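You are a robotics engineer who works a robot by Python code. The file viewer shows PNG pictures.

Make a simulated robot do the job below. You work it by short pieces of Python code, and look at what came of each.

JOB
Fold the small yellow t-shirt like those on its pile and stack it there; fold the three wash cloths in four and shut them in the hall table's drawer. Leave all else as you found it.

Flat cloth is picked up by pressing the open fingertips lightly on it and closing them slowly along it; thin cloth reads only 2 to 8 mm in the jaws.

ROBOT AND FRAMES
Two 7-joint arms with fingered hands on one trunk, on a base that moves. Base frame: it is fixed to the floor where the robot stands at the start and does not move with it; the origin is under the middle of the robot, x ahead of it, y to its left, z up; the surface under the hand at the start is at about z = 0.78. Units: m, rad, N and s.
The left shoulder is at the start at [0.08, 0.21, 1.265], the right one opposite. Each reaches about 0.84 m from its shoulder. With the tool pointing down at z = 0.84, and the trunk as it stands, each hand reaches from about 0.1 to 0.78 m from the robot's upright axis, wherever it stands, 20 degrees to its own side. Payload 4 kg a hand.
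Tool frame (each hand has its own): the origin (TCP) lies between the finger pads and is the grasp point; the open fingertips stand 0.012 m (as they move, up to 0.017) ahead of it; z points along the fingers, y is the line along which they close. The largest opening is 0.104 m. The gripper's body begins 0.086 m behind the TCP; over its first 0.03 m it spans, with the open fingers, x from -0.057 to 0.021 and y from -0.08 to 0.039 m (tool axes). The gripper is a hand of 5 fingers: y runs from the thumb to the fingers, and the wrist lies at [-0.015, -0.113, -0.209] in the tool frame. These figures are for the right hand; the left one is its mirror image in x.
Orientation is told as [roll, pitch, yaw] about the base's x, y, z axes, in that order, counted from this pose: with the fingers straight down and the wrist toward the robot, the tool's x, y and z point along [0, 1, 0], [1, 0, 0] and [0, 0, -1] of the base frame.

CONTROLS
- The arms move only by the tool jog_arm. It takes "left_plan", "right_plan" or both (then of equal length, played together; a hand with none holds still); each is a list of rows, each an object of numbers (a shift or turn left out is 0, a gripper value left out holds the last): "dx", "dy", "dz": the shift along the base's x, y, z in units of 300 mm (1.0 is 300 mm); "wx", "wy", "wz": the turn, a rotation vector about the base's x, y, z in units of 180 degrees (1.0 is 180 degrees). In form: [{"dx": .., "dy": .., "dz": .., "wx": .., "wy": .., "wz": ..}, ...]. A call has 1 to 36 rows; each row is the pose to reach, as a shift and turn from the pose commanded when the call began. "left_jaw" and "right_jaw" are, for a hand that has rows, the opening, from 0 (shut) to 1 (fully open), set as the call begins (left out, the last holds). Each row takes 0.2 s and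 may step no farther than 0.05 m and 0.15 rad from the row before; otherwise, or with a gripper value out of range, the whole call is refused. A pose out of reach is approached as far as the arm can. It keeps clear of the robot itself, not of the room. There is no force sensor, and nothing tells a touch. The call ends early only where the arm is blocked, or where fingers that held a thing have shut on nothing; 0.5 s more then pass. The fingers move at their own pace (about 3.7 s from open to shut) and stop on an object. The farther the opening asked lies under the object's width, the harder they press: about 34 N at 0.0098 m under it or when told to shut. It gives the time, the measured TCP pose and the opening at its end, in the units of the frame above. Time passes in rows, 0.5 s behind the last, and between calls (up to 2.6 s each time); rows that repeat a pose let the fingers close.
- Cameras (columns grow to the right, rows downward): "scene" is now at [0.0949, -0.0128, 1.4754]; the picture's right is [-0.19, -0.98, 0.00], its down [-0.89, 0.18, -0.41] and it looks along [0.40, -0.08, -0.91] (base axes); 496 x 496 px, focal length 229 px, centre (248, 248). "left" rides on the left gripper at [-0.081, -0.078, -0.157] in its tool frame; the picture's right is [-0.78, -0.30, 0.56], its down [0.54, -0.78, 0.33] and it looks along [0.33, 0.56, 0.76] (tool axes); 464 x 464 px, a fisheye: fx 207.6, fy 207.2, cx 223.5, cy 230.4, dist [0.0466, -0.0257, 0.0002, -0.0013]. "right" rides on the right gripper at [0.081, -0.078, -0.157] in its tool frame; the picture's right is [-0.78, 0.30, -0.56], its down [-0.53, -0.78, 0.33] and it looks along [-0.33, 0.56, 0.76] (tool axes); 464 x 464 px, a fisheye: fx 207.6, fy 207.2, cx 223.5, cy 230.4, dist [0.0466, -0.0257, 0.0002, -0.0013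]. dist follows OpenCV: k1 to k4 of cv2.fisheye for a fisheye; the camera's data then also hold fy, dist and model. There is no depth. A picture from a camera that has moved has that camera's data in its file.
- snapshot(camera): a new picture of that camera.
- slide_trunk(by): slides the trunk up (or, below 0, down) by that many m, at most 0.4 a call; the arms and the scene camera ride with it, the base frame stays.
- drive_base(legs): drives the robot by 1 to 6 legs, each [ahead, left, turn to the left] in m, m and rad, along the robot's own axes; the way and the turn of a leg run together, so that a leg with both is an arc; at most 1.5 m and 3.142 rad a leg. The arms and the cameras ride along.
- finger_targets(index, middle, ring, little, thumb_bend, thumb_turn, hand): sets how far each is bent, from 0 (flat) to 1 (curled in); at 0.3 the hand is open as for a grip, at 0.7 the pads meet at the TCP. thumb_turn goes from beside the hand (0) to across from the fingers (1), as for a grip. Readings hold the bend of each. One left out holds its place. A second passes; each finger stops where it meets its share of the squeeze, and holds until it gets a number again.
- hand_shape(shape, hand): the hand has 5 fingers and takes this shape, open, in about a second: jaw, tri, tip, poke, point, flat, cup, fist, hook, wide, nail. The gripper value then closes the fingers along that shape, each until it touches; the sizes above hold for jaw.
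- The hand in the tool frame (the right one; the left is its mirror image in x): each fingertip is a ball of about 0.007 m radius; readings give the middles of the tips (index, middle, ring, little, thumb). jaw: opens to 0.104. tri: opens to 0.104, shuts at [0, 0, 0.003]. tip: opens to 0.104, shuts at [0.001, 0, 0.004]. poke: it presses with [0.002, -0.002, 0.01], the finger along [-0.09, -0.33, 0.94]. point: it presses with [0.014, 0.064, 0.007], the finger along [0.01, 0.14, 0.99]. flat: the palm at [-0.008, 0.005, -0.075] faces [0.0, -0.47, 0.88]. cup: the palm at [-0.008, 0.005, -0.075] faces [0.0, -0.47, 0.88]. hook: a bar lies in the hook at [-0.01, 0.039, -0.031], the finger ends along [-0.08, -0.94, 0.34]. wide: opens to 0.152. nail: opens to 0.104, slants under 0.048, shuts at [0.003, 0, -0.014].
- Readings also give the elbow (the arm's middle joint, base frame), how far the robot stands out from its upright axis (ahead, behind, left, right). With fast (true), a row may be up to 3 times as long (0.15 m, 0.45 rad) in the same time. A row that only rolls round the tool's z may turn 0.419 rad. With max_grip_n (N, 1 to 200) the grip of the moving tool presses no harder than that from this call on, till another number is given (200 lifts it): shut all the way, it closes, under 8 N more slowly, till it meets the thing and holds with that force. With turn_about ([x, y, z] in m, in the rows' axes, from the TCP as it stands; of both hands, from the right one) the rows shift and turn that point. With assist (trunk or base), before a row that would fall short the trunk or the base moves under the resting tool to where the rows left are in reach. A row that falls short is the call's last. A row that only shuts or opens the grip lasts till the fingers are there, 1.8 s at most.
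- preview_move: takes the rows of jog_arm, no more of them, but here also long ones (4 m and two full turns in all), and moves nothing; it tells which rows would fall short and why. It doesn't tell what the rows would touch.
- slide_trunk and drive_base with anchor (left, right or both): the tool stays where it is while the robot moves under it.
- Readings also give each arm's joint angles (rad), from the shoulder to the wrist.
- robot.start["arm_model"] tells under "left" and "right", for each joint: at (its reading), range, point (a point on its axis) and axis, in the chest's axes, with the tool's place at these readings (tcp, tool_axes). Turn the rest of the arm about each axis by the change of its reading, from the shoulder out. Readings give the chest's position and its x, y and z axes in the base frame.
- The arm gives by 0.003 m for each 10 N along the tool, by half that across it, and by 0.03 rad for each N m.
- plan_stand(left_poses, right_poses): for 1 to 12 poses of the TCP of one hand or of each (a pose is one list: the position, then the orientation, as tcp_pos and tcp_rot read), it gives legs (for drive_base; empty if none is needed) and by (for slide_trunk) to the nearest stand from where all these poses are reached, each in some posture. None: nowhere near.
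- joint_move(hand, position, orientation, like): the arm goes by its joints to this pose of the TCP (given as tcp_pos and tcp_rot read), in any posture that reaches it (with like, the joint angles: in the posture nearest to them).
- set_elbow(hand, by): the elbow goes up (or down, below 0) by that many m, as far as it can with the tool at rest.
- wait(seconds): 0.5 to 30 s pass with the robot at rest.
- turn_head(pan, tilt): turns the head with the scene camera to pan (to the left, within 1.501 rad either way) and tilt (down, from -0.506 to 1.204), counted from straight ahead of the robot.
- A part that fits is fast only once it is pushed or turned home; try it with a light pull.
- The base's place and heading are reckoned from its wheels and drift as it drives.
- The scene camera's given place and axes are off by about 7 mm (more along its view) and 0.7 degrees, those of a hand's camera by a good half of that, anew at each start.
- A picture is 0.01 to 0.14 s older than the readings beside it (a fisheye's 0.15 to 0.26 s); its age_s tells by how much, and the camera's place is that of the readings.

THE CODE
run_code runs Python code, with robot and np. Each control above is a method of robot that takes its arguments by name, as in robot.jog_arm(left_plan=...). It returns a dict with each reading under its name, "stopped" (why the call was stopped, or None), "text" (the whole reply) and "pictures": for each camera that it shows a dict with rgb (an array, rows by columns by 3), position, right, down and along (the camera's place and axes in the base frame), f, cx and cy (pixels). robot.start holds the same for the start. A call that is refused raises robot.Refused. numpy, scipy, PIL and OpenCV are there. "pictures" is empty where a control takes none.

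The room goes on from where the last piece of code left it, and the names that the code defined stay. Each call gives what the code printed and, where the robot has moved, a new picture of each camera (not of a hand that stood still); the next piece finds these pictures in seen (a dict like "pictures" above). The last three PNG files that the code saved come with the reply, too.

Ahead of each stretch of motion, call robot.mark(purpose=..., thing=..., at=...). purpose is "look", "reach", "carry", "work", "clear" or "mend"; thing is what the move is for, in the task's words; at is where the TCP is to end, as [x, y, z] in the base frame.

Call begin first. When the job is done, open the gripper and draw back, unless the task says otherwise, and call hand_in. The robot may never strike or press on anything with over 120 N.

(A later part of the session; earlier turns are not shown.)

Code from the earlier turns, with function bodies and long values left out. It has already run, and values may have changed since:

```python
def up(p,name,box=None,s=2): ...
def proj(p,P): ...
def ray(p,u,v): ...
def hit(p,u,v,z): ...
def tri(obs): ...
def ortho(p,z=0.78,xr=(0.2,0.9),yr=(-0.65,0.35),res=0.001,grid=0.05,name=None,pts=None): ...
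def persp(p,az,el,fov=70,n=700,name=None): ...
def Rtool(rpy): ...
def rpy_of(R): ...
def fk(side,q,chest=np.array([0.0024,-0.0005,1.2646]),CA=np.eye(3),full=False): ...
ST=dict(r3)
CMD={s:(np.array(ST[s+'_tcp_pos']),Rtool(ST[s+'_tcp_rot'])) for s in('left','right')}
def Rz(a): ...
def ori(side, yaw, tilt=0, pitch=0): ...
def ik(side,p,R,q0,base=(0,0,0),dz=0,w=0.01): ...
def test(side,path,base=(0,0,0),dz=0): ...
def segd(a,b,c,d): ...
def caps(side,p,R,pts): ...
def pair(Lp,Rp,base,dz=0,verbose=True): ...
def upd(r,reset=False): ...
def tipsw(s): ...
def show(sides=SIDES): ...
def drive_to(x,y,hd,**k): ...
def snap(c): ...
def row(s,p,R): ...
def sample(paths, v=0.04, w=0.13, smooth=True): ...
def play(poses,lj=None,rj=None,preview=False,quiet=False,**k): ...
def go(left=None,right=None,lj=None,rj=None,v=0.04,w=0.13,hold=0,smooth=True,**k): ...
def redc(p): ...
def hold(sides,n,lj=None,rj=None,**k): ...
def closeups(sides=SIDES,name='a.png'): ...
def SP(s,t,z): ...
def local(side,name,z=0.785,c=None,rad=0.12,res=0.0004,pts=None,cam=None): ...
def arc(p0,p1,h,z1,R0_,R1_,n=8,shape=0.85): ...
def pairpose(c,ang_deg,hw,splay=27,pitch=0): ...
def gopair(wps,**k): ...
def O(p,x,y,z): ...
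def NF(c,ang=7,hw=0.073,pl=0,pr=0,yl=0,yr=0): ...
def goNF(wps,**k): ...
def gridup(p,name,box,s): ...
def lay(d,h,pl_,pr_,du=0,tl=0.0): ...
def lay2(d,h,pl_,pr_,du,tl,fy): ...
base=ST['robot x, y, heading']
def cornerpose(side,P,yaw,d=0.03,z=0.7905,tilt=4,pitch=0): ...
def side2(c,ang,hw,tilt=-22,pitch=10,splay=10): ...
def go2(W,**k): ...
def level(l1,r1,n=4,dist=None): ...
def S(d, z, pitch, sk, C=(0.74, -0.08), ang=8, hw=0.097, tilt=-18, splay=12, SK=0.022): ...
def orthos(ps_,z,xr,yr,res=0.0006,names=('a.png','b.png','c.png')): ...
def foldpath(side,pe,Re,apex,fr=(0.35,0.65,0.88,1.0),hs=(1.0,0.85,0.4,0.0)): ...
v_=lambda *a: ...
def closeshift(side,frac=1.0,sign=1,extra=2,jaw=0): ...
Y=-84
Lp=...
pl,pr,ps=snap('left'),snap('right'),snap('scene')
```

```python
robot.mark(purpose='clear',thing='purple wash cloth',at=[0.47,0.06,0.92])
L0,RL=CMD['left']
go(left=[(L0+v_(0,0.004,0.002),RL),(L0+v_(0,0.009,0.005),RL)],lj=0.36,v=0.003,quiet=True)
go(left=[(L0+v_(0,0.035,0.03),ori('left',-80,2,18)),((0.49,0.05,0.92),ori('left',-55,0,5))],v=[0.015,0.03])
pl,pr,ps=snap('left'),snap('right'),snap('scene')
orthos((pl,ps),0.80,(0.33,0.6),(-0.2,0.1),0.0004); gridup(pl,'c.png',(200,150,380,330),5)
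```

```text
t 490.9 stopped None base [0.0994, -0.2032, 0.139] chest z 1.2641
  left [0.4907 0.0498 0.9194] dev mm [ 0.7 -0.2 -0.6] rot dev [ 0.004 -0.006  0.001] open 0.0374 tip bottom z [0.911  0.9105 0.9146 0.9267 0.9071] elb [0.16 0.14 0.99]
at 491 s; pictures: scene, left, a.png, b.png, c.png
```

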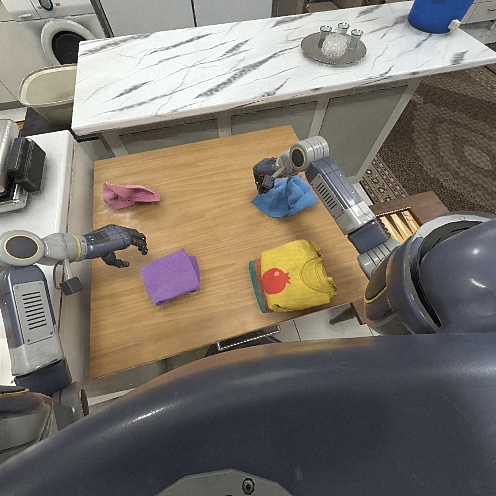

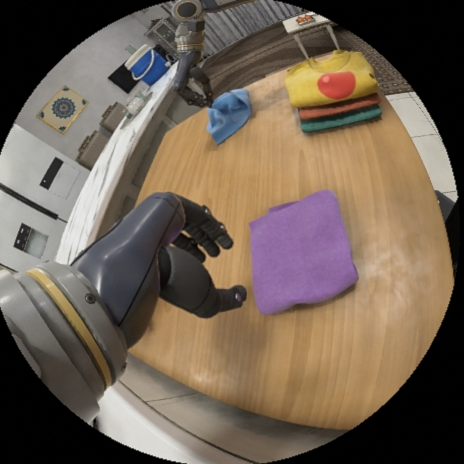

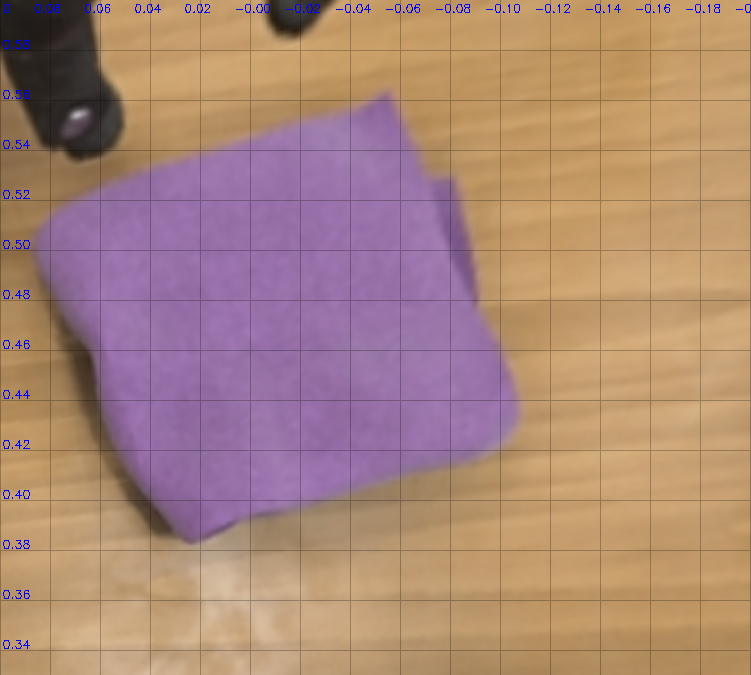

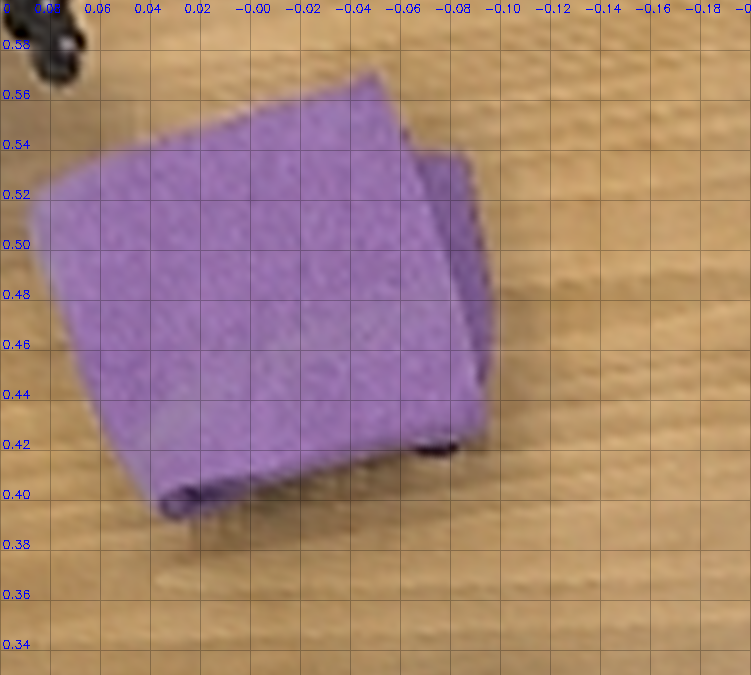

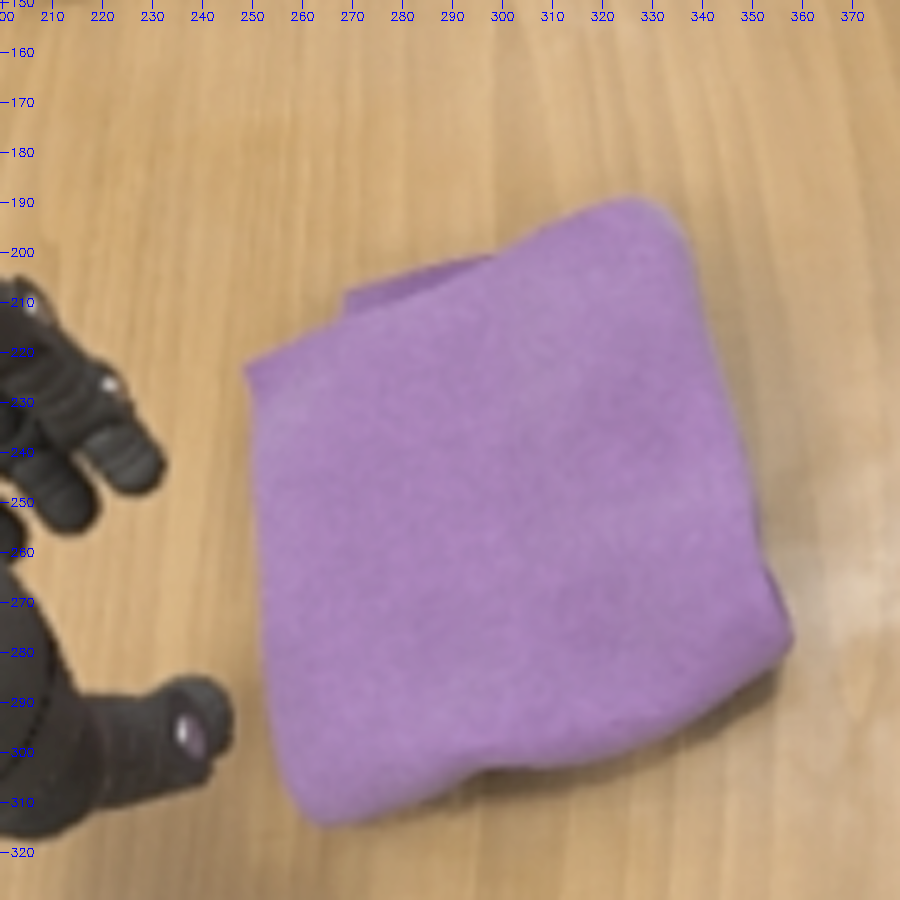

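```python
gridup(ps,'a.png',(130,238,212,315),11)
for n,o in (('top far R',[(pl,249,223),(ps,183,249)]),('low far R',[(pl,269,208),(ps,195,256)]),('near L',[(pl,358,277),(ps,156,305)]),('near R',[(pl,331,192),(ps,199,287)]),('far L',[(pl,262,313),(ps,140,270)])):
    X,e=tri(o); print(n,X.round(3),e)
```

```text
top far R [ 0.561 -0.052  0.806] [0.0028, 0.0028]
low far R [ 0.536 -0.086  0.792] [0.0029, 0.0029]
near L [0.385 0.027 0.824] [0.0026, 0.0026]
near R [ 0.425 -0.095  0.809] [0.0009, 0.0009]
far L [0.509 0.086 0.799] [0.004, 0.004]
at 491 s; pictures: a.png
```

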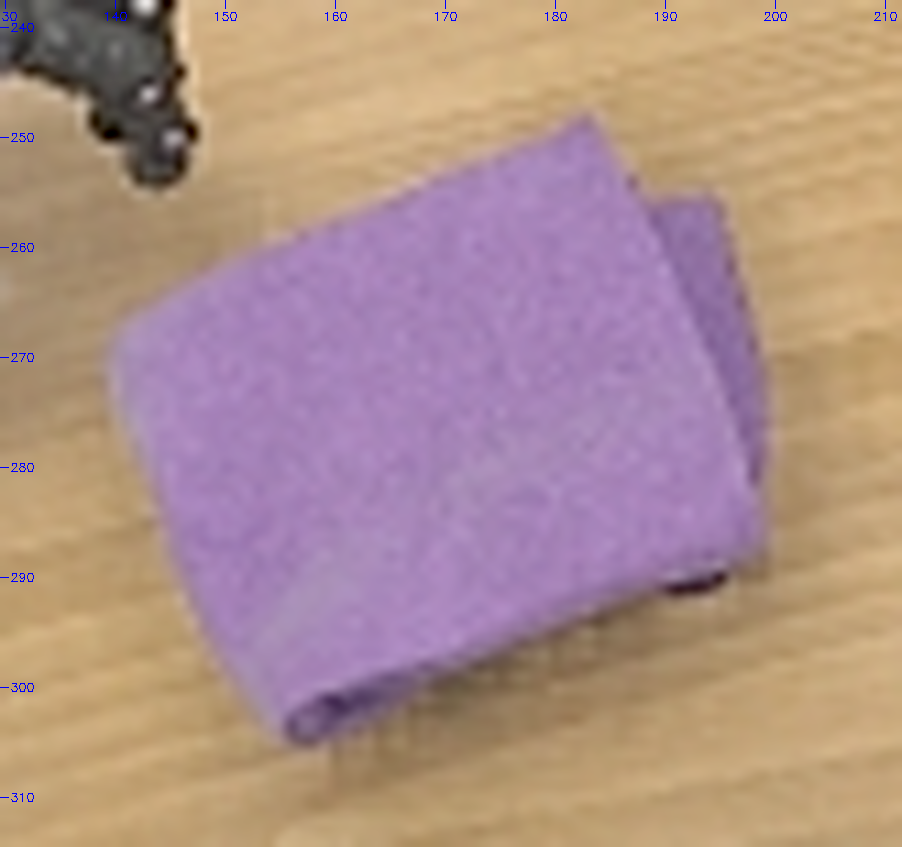

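```python
robot.mark(purpose='reach',thing='blue wash cloth',at=[0.73,-0.375,0.793])
go(right=[((0.725,-0.385,0.885),ori('right',75,3,0))],left=[((0.57,0.06,0.93),ori('left',-35,-20,8))],rj=0.62,lj=0.46,v=0.035)
pl,pr,ps=snap('left'),snap('right'),snap('scene')
orthos((pr,),0.786,(0.6,0.9),(-0.6,-0.25),0.0004); gridup(pr,'b.png',(100,180,330,440),4)
```

```text
t 493.2 stopped None base [0.0994, -0.2032, 0.139] chest z 1.2641
  left [0.5711 0.0604 0.9297] dev mm [ 1.1  0.4 -0.3] rot dev [0.003 0.003 0.006] open 0.0456 tip bottom z [0.9248 0.9197 0.9175 0.9234 0.9158] elb [0.21 0.17 1.01]
  right [ 0.7252 -0.3849  0.8845] dev mm [ 0.2  0.1 -0.5] rot dev [ 0.     0.    -0.002] open 0.0667 tip bottom z [0.8736 0.8745 0.8787 0.8918 0.8741] elb [ 0.4  -0.54  1.08]
at 493 s; pictures: scene, right, left, a.png, b.png
```

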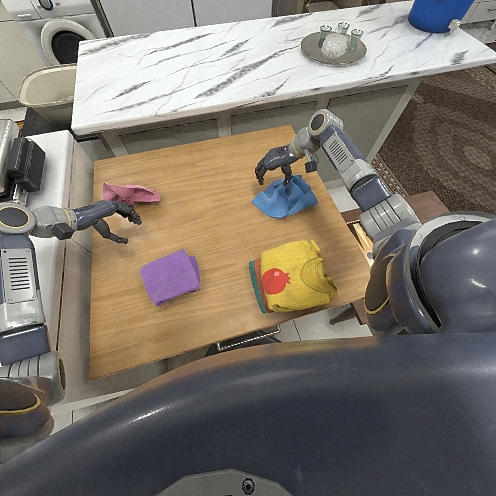

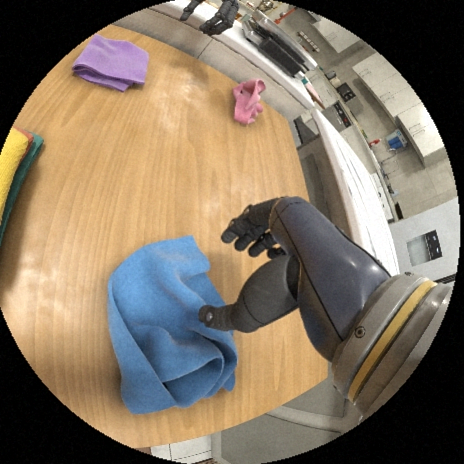

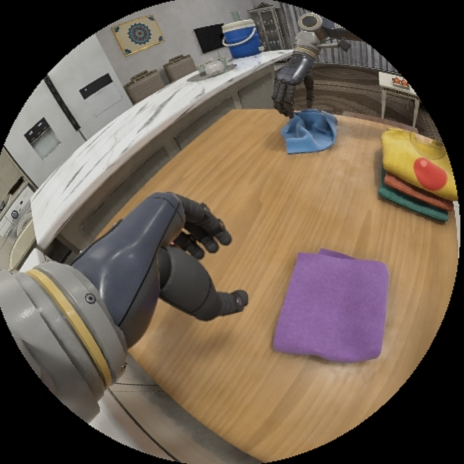

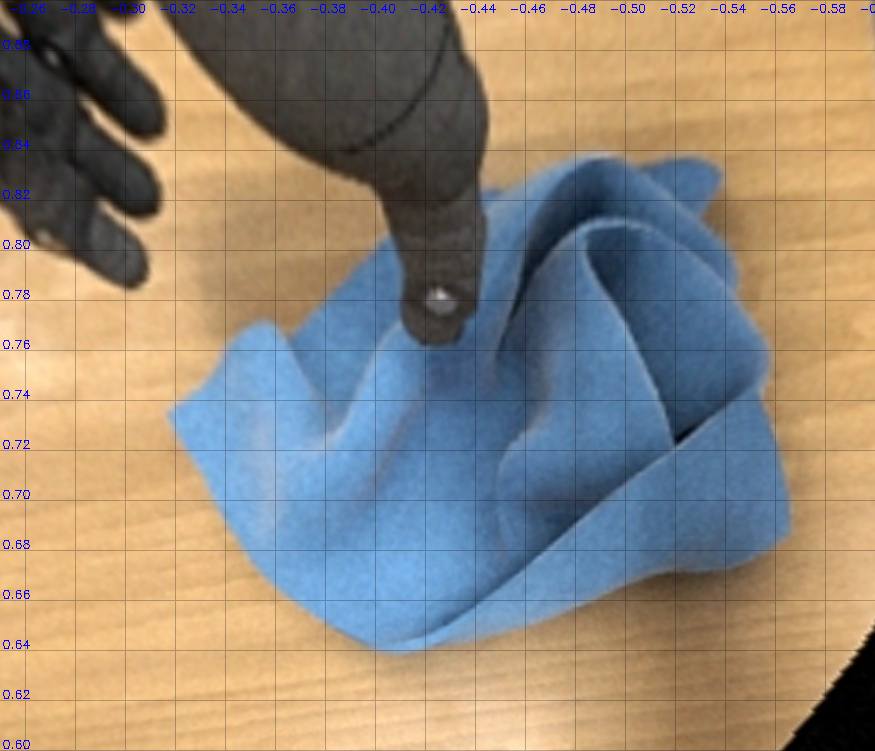

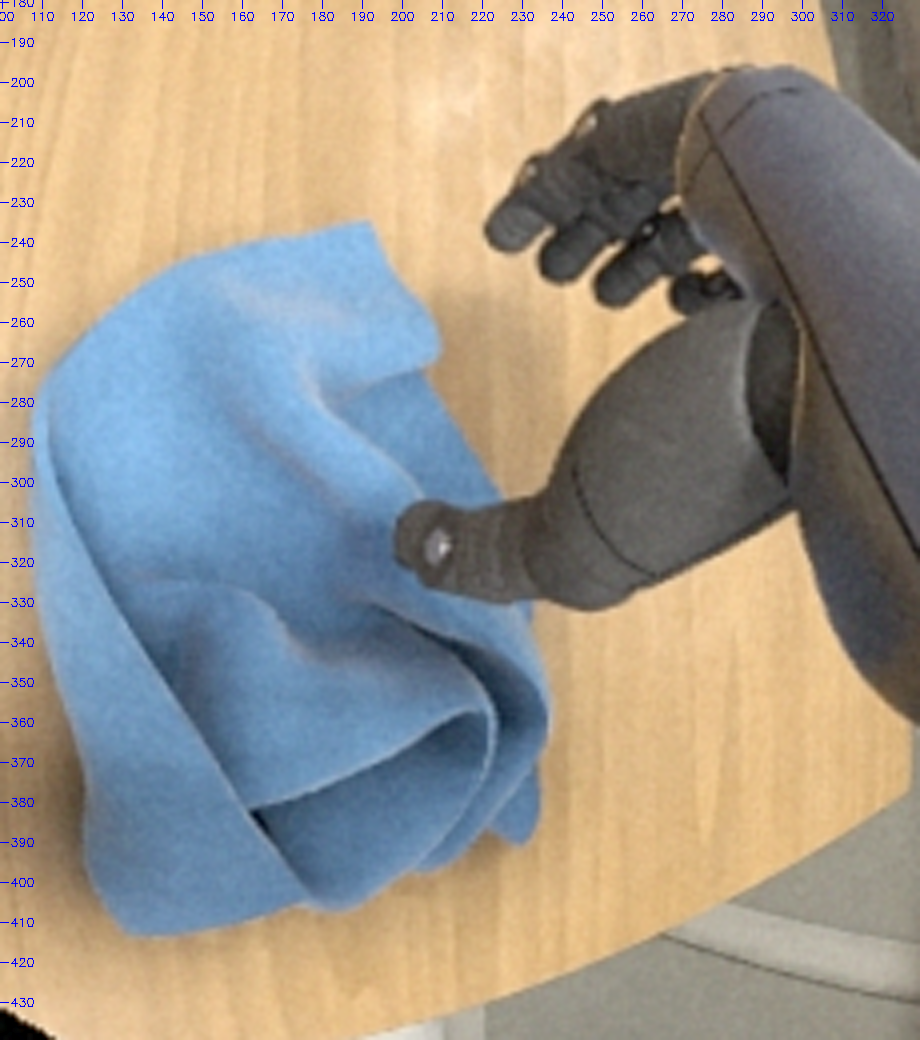

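```python
gridup(pr,'c.png',(62,25,162,100),9)
RR=ori('right',84,3,0)
go(right=[((0.730,-0.363,0.83),RR),((0.730,-0.362,0.7928),RR)],rj=0.44,v=[0.025,0.012])
robot.mark(purpose='work',thing='blue wash cloth',at=[0.64,-0.2,1.14])
hold(['right'],2,rj=0,quiet=True)
print(ST['right_fingertips'])
go(right=[((0.73,-0.366,0.85),RR)],v=0.025)
closeups(sides=('right',),name='a.png')
```

```text
t 494.9 stopped None base [0.0994, -0.2032, 0.139] chest z 1.2647
  right [ 0.7305 -0.3605  0.7959] dev mm [0.5 1.5 3.1] rot dev [-0.004 -0.003 -0.   ] open 0.0454 tip bottom z [0.7845 0.7857 0.7901 0.8032 0.7861] elb [ 0.43 -0.49  1.09]
[[0.0063, -0.0011, 0.003], [-0.0112, -0.0003, 0.0034], [-0.0272, -0.0009, 0.0011], [-0.0422, 0.0015, -0.0119], [0.0007, -0.0152, 0.0027]]
t 498.9 stopped None base [0.0994, -0.2032, 0.139] chest z 1.2647
  right [ 0.7303 -0.3655  0.8492] dev mm [ 0.3  0.5 -0.8] rot dev [-0.002 -0.001 -0.   ] open 0.0 tip bottom z [0.8389 0.8394 0.8426 0.8564 0.8398] elb [ 0.42 -0.52  1.09]
at 499 s; pictures: scene, right, c.png, a.png
```

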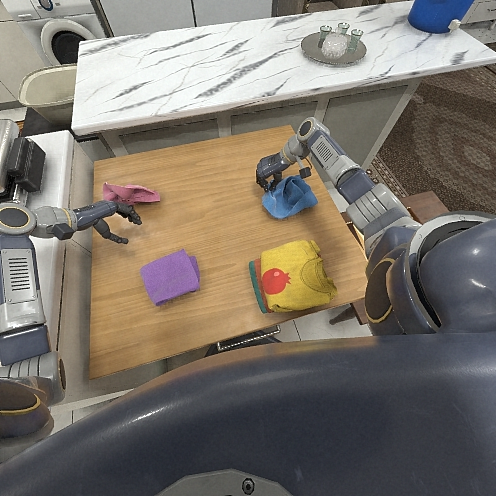

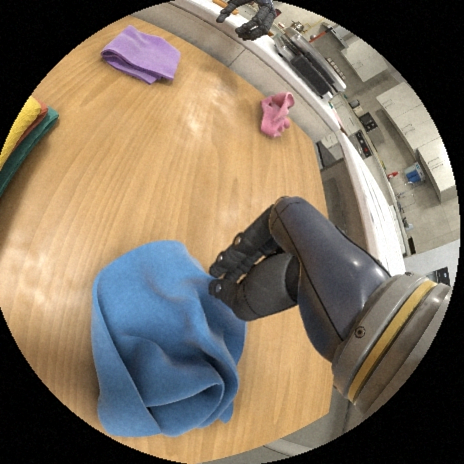

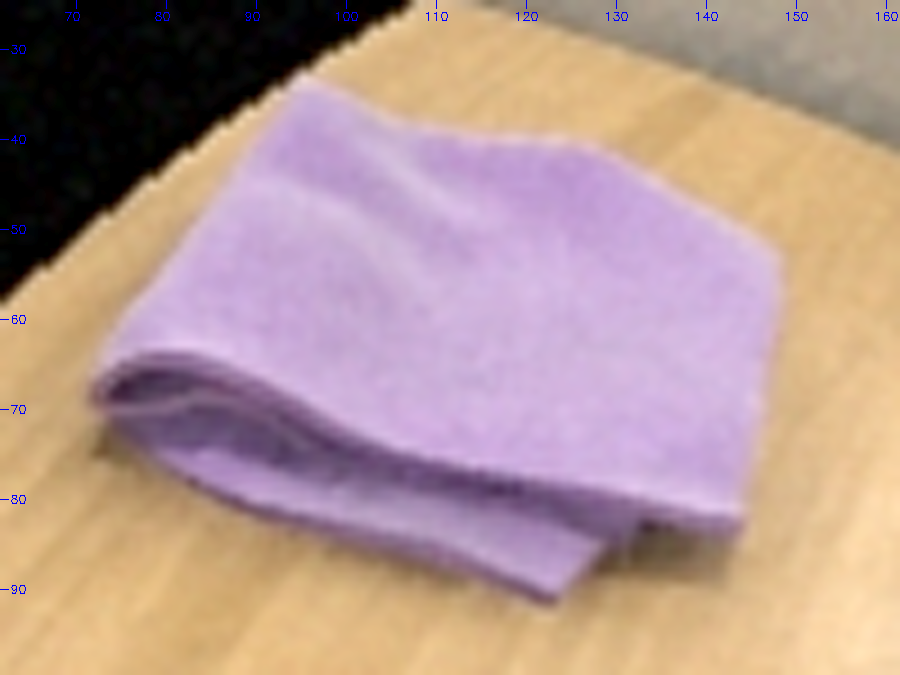

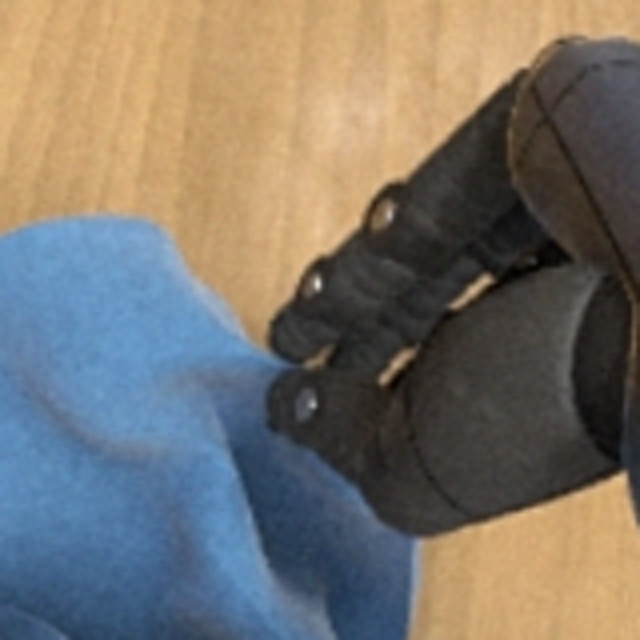

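```python
pl,pr,ps=snap('left'),snap('right'),snap('scene')
orthos((pr,),0.79,(0.6,0.9),(-0.6,-0.25),0.0004); gridup(pl,'b.png',(265,85,355,165),10); gridup(ps,'c.png',(245,150,325,225),10)
```

```text
at 499 s; pictures: a.png, b.png, c.png
```

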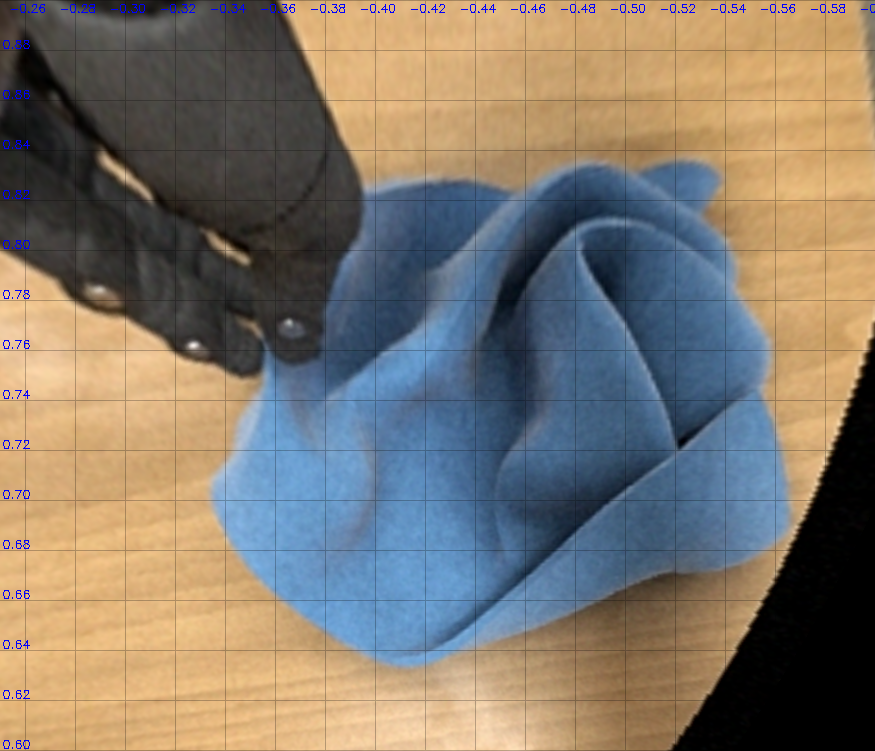

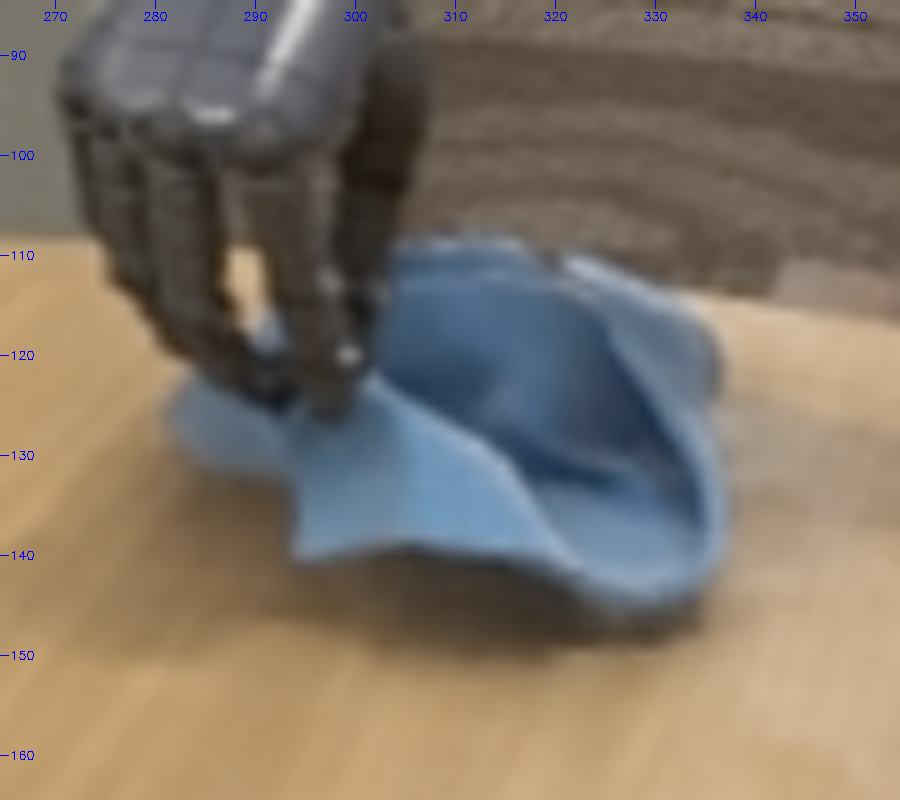

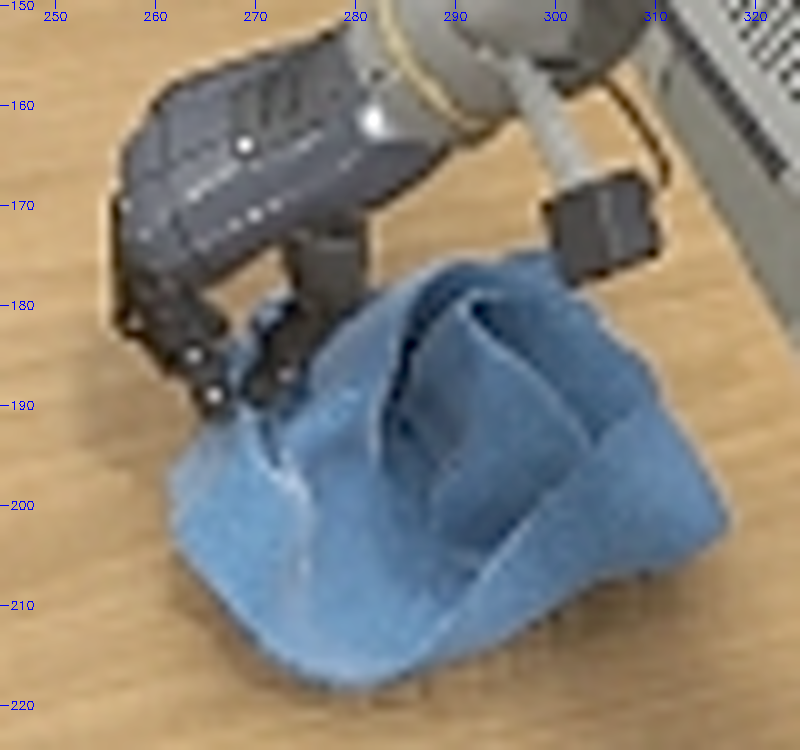

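```python
Rp=[((0.72,-0.38,0.95),ori('right',78,0,5)),((0.69,-0.32,1.08),ori('right',66,0,18)),((0.65,-0.21,1.15),ori('right',55,0,30))]
go(right=Rp,v=[0.03,0.04,0.03],hold=3)
pl,pr,ps=snap('left'),snap('right'),snap('scene')
gridup(pl,'a.png',(200,30,400,260),4); gridup(pr,'b.png',(60,220,290,420),4); gridup(ps,'c.png',(170,110,280,230),8)
```

```text
t 502.3 stopped None base [0.0994, -0.2032, 0.139] chest z 1.2643
  right [ 0.6497 -0.2091  1.1501] dev mm [-0.3  0.9  0.1] rot dev [ 0.003 -0.005  0.001] open 0.0 tip bottom z [1.1399 1.1388 1.1417 1.1542 1.1344] elb [ 0.39 -0.55  1.07]
at 503 s; pictures: scene, right, a.png, b.png, c.png
```

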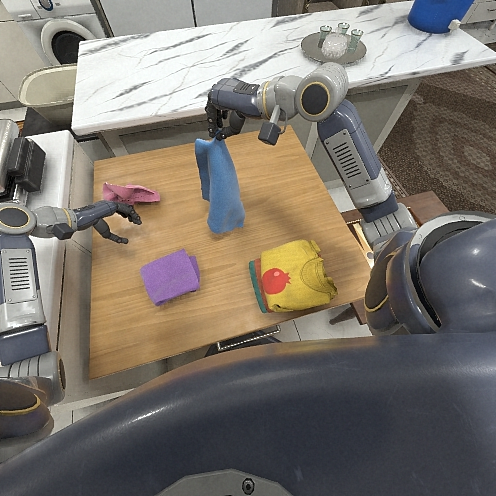

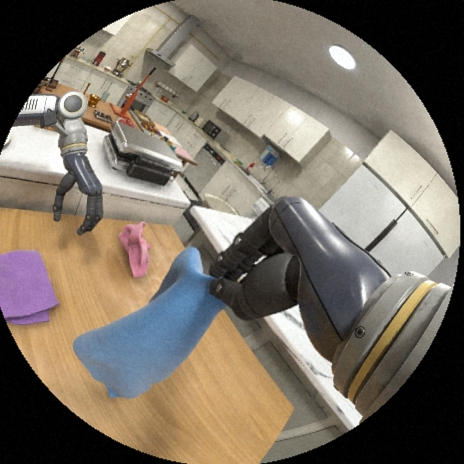

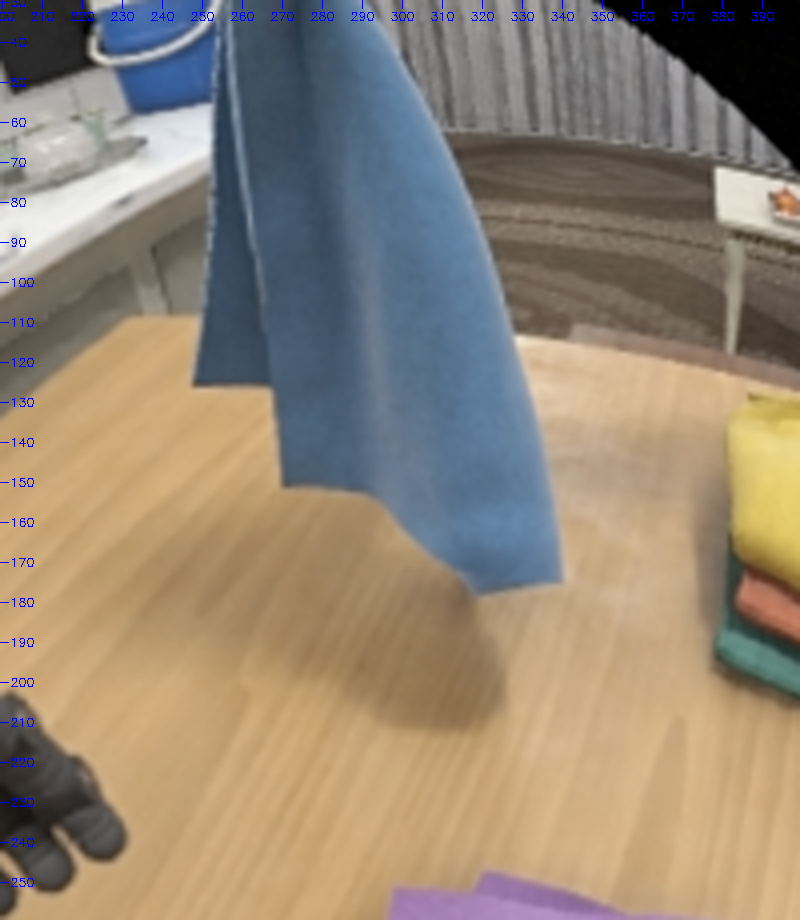

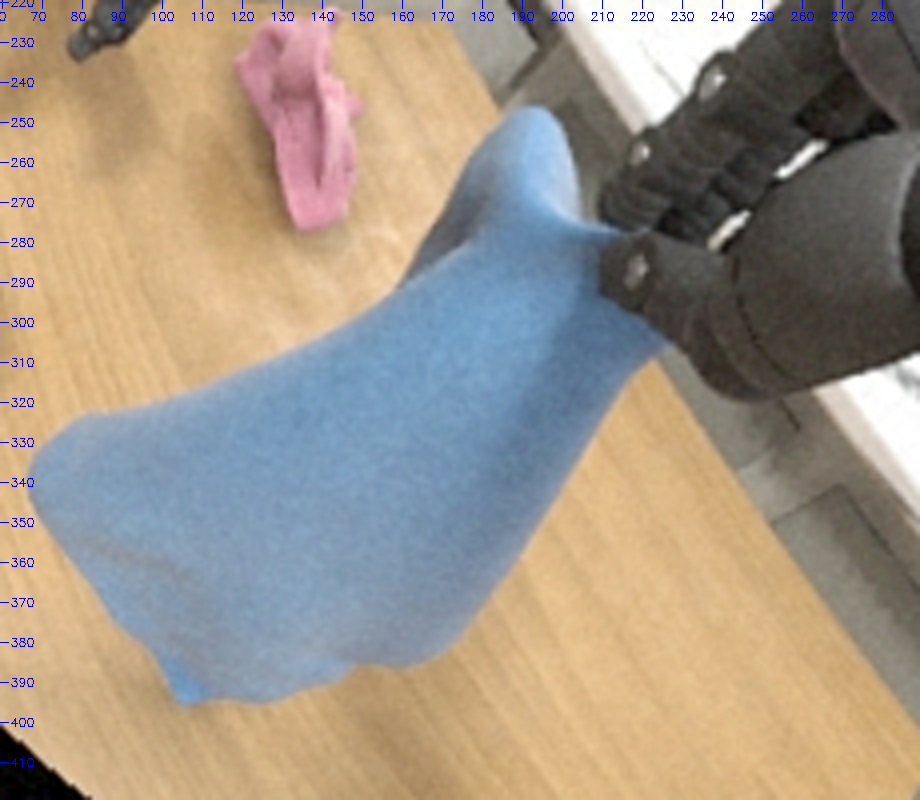

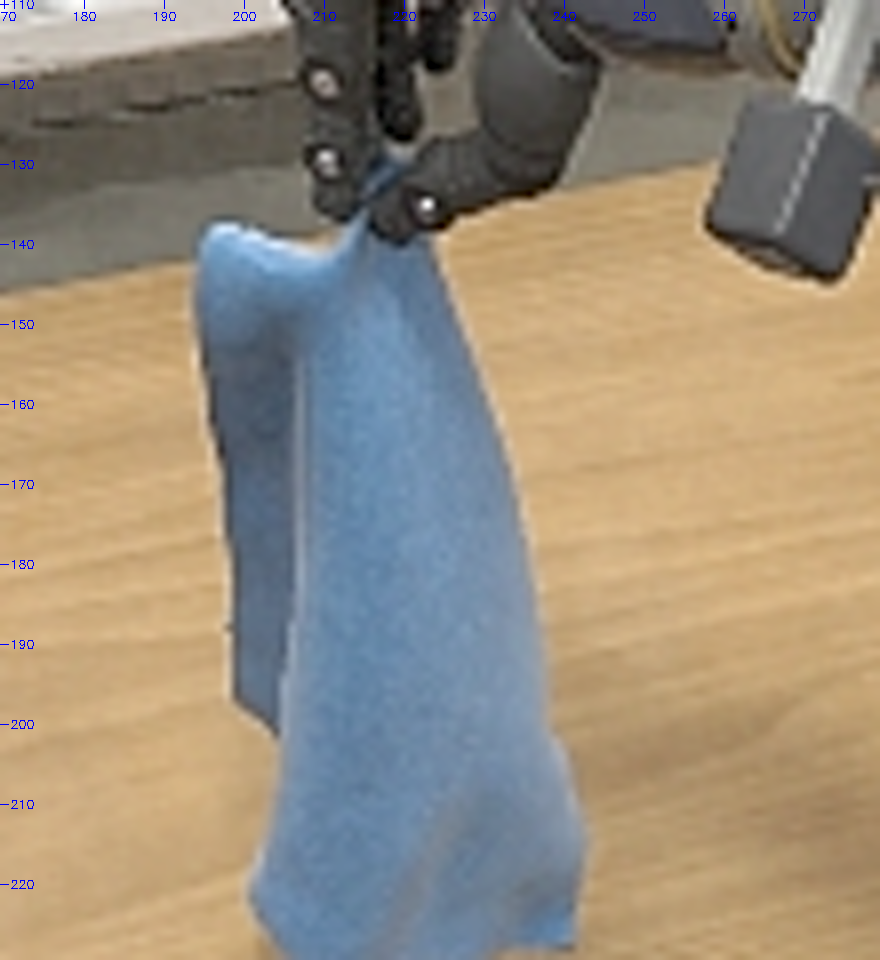

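```python
pl,pr,ps=snap('left'),snap('right'),snap('scene')
gridup(pl,'a.png',(220,0,380,190),5); gridup(ps,'c.png',(180,125,260,245),8)
for n,o in (('B',[(pl,270,151),(ps,198.5,197)]),('D',[(pl,248,126),(ps,198.5,197)]),('C',[(pl,340,175),(ps,241,228)]),('C2',[(pl,340,175),(pr,106,395)]),('C3',[(pl,319,178),(pr,106,395)])):
    X,e=tri(o); print(n,X.round(3),e)
```

```text
B [ 0.659 -0.132  0.923] [0.0095, 0.0095]
D [ 0.667 -0.129  0.952] [0.0155, 0.0155]
C [ 0.582 -0.245  0.828] [0.0164, 0.0164]
C2 [ 0.594 -0.267  0.803] [0.0192, 0.0192]
C3 [ 0.622 -0.264  0.773] [0.0013, 0.0013]
at 506 s; pictures: a.png, c.png
```

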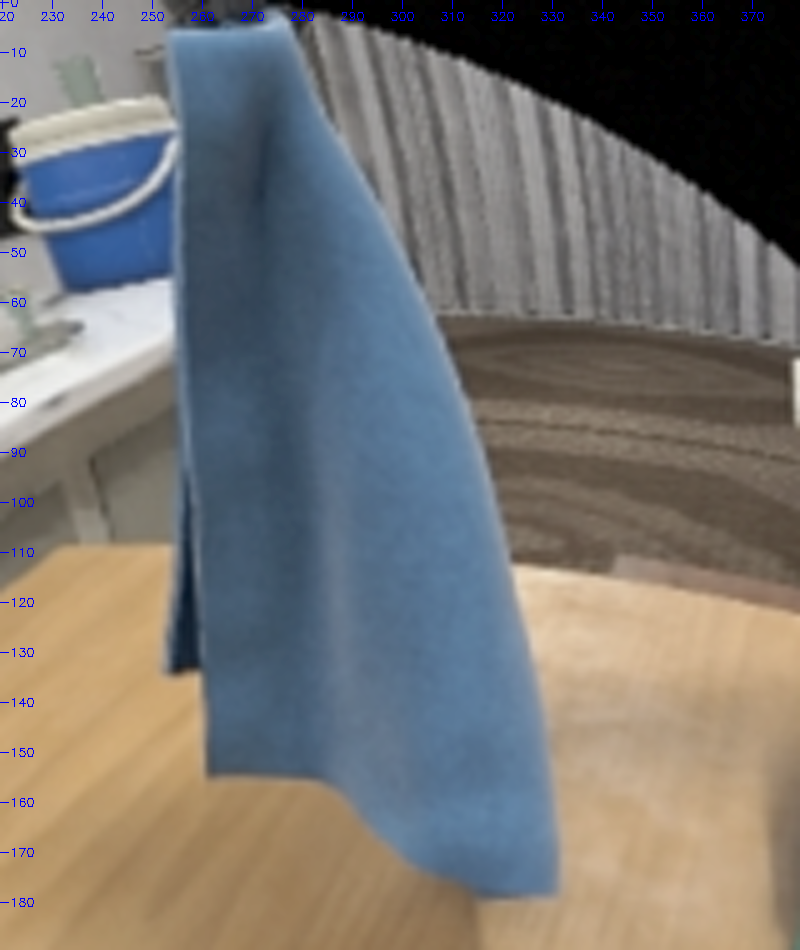

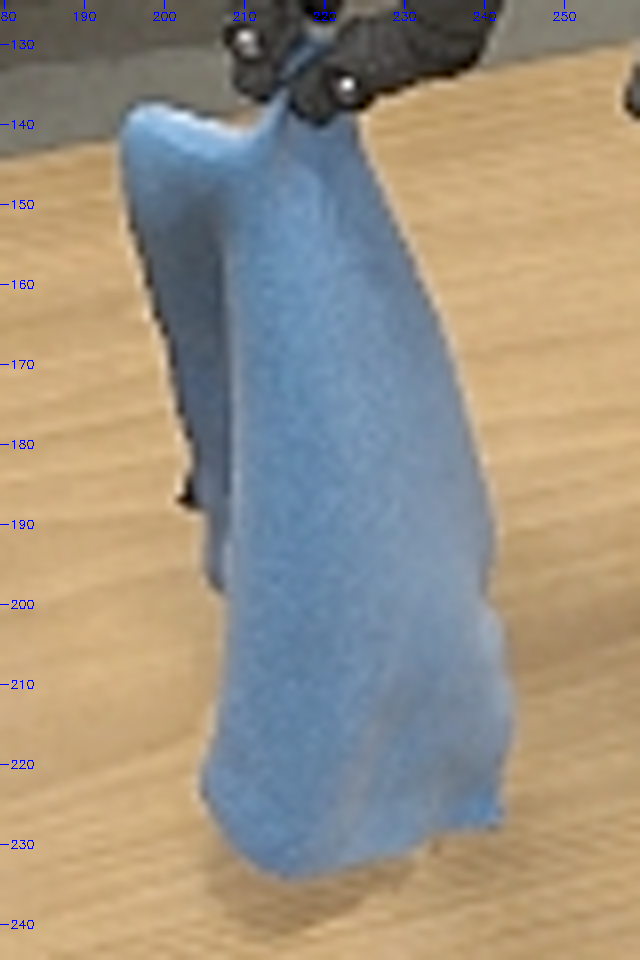

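```python
for n,o in (('B',[(pl,261,154.5),(ps,206,198)]),('D',[(pl,253,134),(ps,202,187)]),('Bfold',[(pl,287,157),(ps,209,205)]),('Bfold2',[(pl,305,173),(ps,205,223)]),('top',[(pl,254,6),(ps,195,141)])):
    X,e=tri(o); print(n,X.round(3),e)
for yaw,pt in ((115,10),(125,0),(125,15),(135,0)):
    print(yaw,pt); pair([CMD['left']],[((0.62,-0.22,1.15),ori('right',yaw,0,pt))],base)
```

```text
B [ 0.688 -0.15   0.892] [0.0015, 0.0015]
D [ 0.693 -0.146  0.937] [0.0029, 0.0029]
Bfold [ 0.645 -0.158  0.898] [0.0087, 0.0087]
Bfold2 [ 0.597 -0.139  0.888] [0.0015, 0.0015]
top [ 0.644 -0.163  1.135] [0.0025, 0.0025]
115 10
  gap 0.277 | l e0.000 a0.00 ext0.41 q6 -1.49 elb[0.22 0.15 1.  ] | r e0.000 a0.00 ext0.53 q6 -1.87 elb[ 0.46 -0.47  1.19]
125 0
  gap 0.270 | l e0.000 a0.00 ext0.41 q6 -1.49 elb[0.22 0.15 1.  ] | r e0.000 a0.00 ext0.54 q6 -1.96 elb[ 0.47 -0.45  1.22]
125 15
  gap 0.279 | l e0.000 a0.00 ext0.41 q6 -1.49 elb[0.22 0.15 1.  ] | r e0.000 a0.00 ext0.56 q6 -1.96 elb[ 0.47 -0.46  1.21]
135 0
  gap 0.269 | l e0.000 a0.00 ext0.41 q6 -1.49 elb[0.22 0.15 1.  ] | r e0.000 a0.00 ext0.55 q6 -1.96 elb[ 0.48 -0.45  1.26]
at 506 s; pictures: none, as the robot has not moved
```

```python
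robot.mark(purpose='reach',thing='blue wash cloth',at=[0.57,-0.19,0.93])
Rp=[((0.635,-0.225,1.165),ori('right',85,0,24)),((0.61,-0.235,1.168),ori('right',110,0,18))]
Lp=[((0.60,0.01,0.94),ori('left',-32,-42,4)),((0.615,-0.075,0.945),ori('left',-28,-62,0))]
r=go(left=Lp,right=Rp,v=0.03,w=0.08,preview=True)
if 'every row is in reach' in r['text']:
    go(left=Lp,right=Rp,v=0.03,w=0.08,hold=2)
```

```text
13 rows: every row is in reach
left fingertips at the last pose, as now bent (base frame): [[0.64, -0.095, 0.948], [0.644, -0.088, 0.933], [0.649, -0.078, 0.92], [0.659, -0.063, 0.913], [0.586, -0.062, 0.943]]
right fingertips at the last pose, as now bent (base frame): [[0.604, -0.237, 1.165], [0.621, -0.229, 1.163], [0.636, -0.226, 1.167], [0.65, -0.223, 1.18], [0.614, -0.246, 1.162]]
STOP clock: 508.4
left_tcp_pos: [0.5944, 0.0259, 0.9378]
left_tcp_rot: [-0.648, -0.07, -0.513]
left_opening: 0.0456
left_shape: jaw
left_bend: [0.52, 0.52, 0.52, 0.52, 0.53, 1.0]
left_fingertips: [[-0.0057, 0.031, 0.004], [0.0107, 0.0306, 0.0035], [0.0278, 0.0311, -0.0004], [0.042, 0.0322, -0.0117], [0.0005, -0.0315, 0.0029]]
left_joint angles: [0.761, 0.738, -0.841, 1.173, 1.428, -1.424, -0.456]
left_elbow: [0.257, 0.177, 1.034]
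right_tcp_pos: [0.6387, -0.2208, 1.1636]
right_tcp_rot: [-0.007, -0.448, 1.365]
right_opening: 0.0
right_shape: jaw
right_bend: [0.71, 0.71, 0.72, 0.72, 0.65, 1.0]
right_f
t 508.4 stopped stopped in row 7 (right hand): the arm was blocked; the commanded pose is now the measured one base [0.0994, -0.2032, 0.139] chest z 1.2643
  left [0.5944 0.0259 0.9378] dev mm [-20.6 100.9  -7.2] rot dev [ 0.348 -0.269 -0.009] open 0.0456 tip bottom z [0.9332 0.9237 0.9166 0.9171 0.926 ] elb [0.26 0.18 1.03]
  right [ 0.6387 -0.2208  1.1636] dev mm [28.7 14.2 -4.4] rot dev [ 0.136  0.003 -0.557] open 0.0 tip bottom z [1.1532 1.1529 1.1554 1.1682 1.15  ] elb [ 0.42 -0.55  1.11]
at 509 s; pictures: scene, right, left
```

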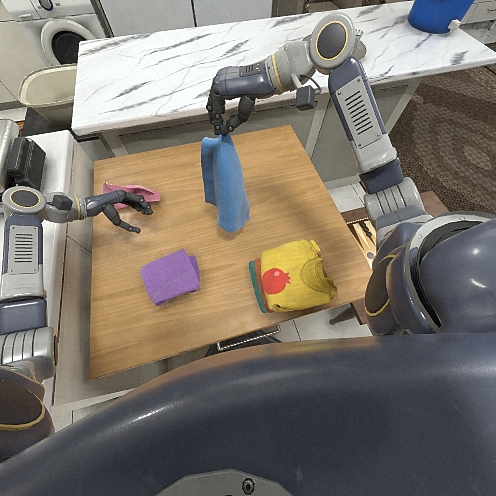

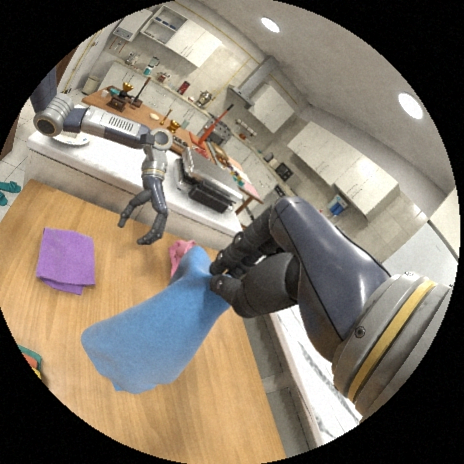

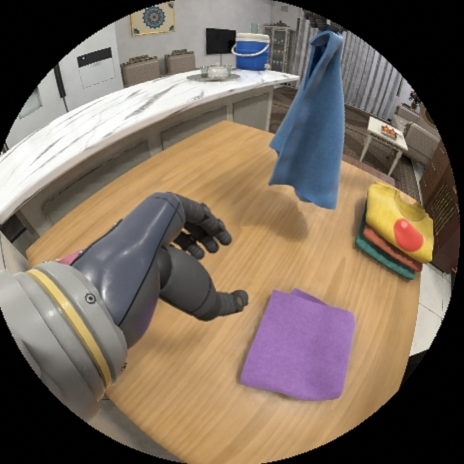

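```python
pl,pr,ps=snap('left'),snap('right'),snap('scene')
gridup(pl,'a.png',(190,130,400,330),5); gridup(pr,'b.png',(40,200,270,420),4); gridup(ps,'c.png',(160,130,280,260),8)
```

```text
at 511 s; pictures: a.png, b.png, c.png
```

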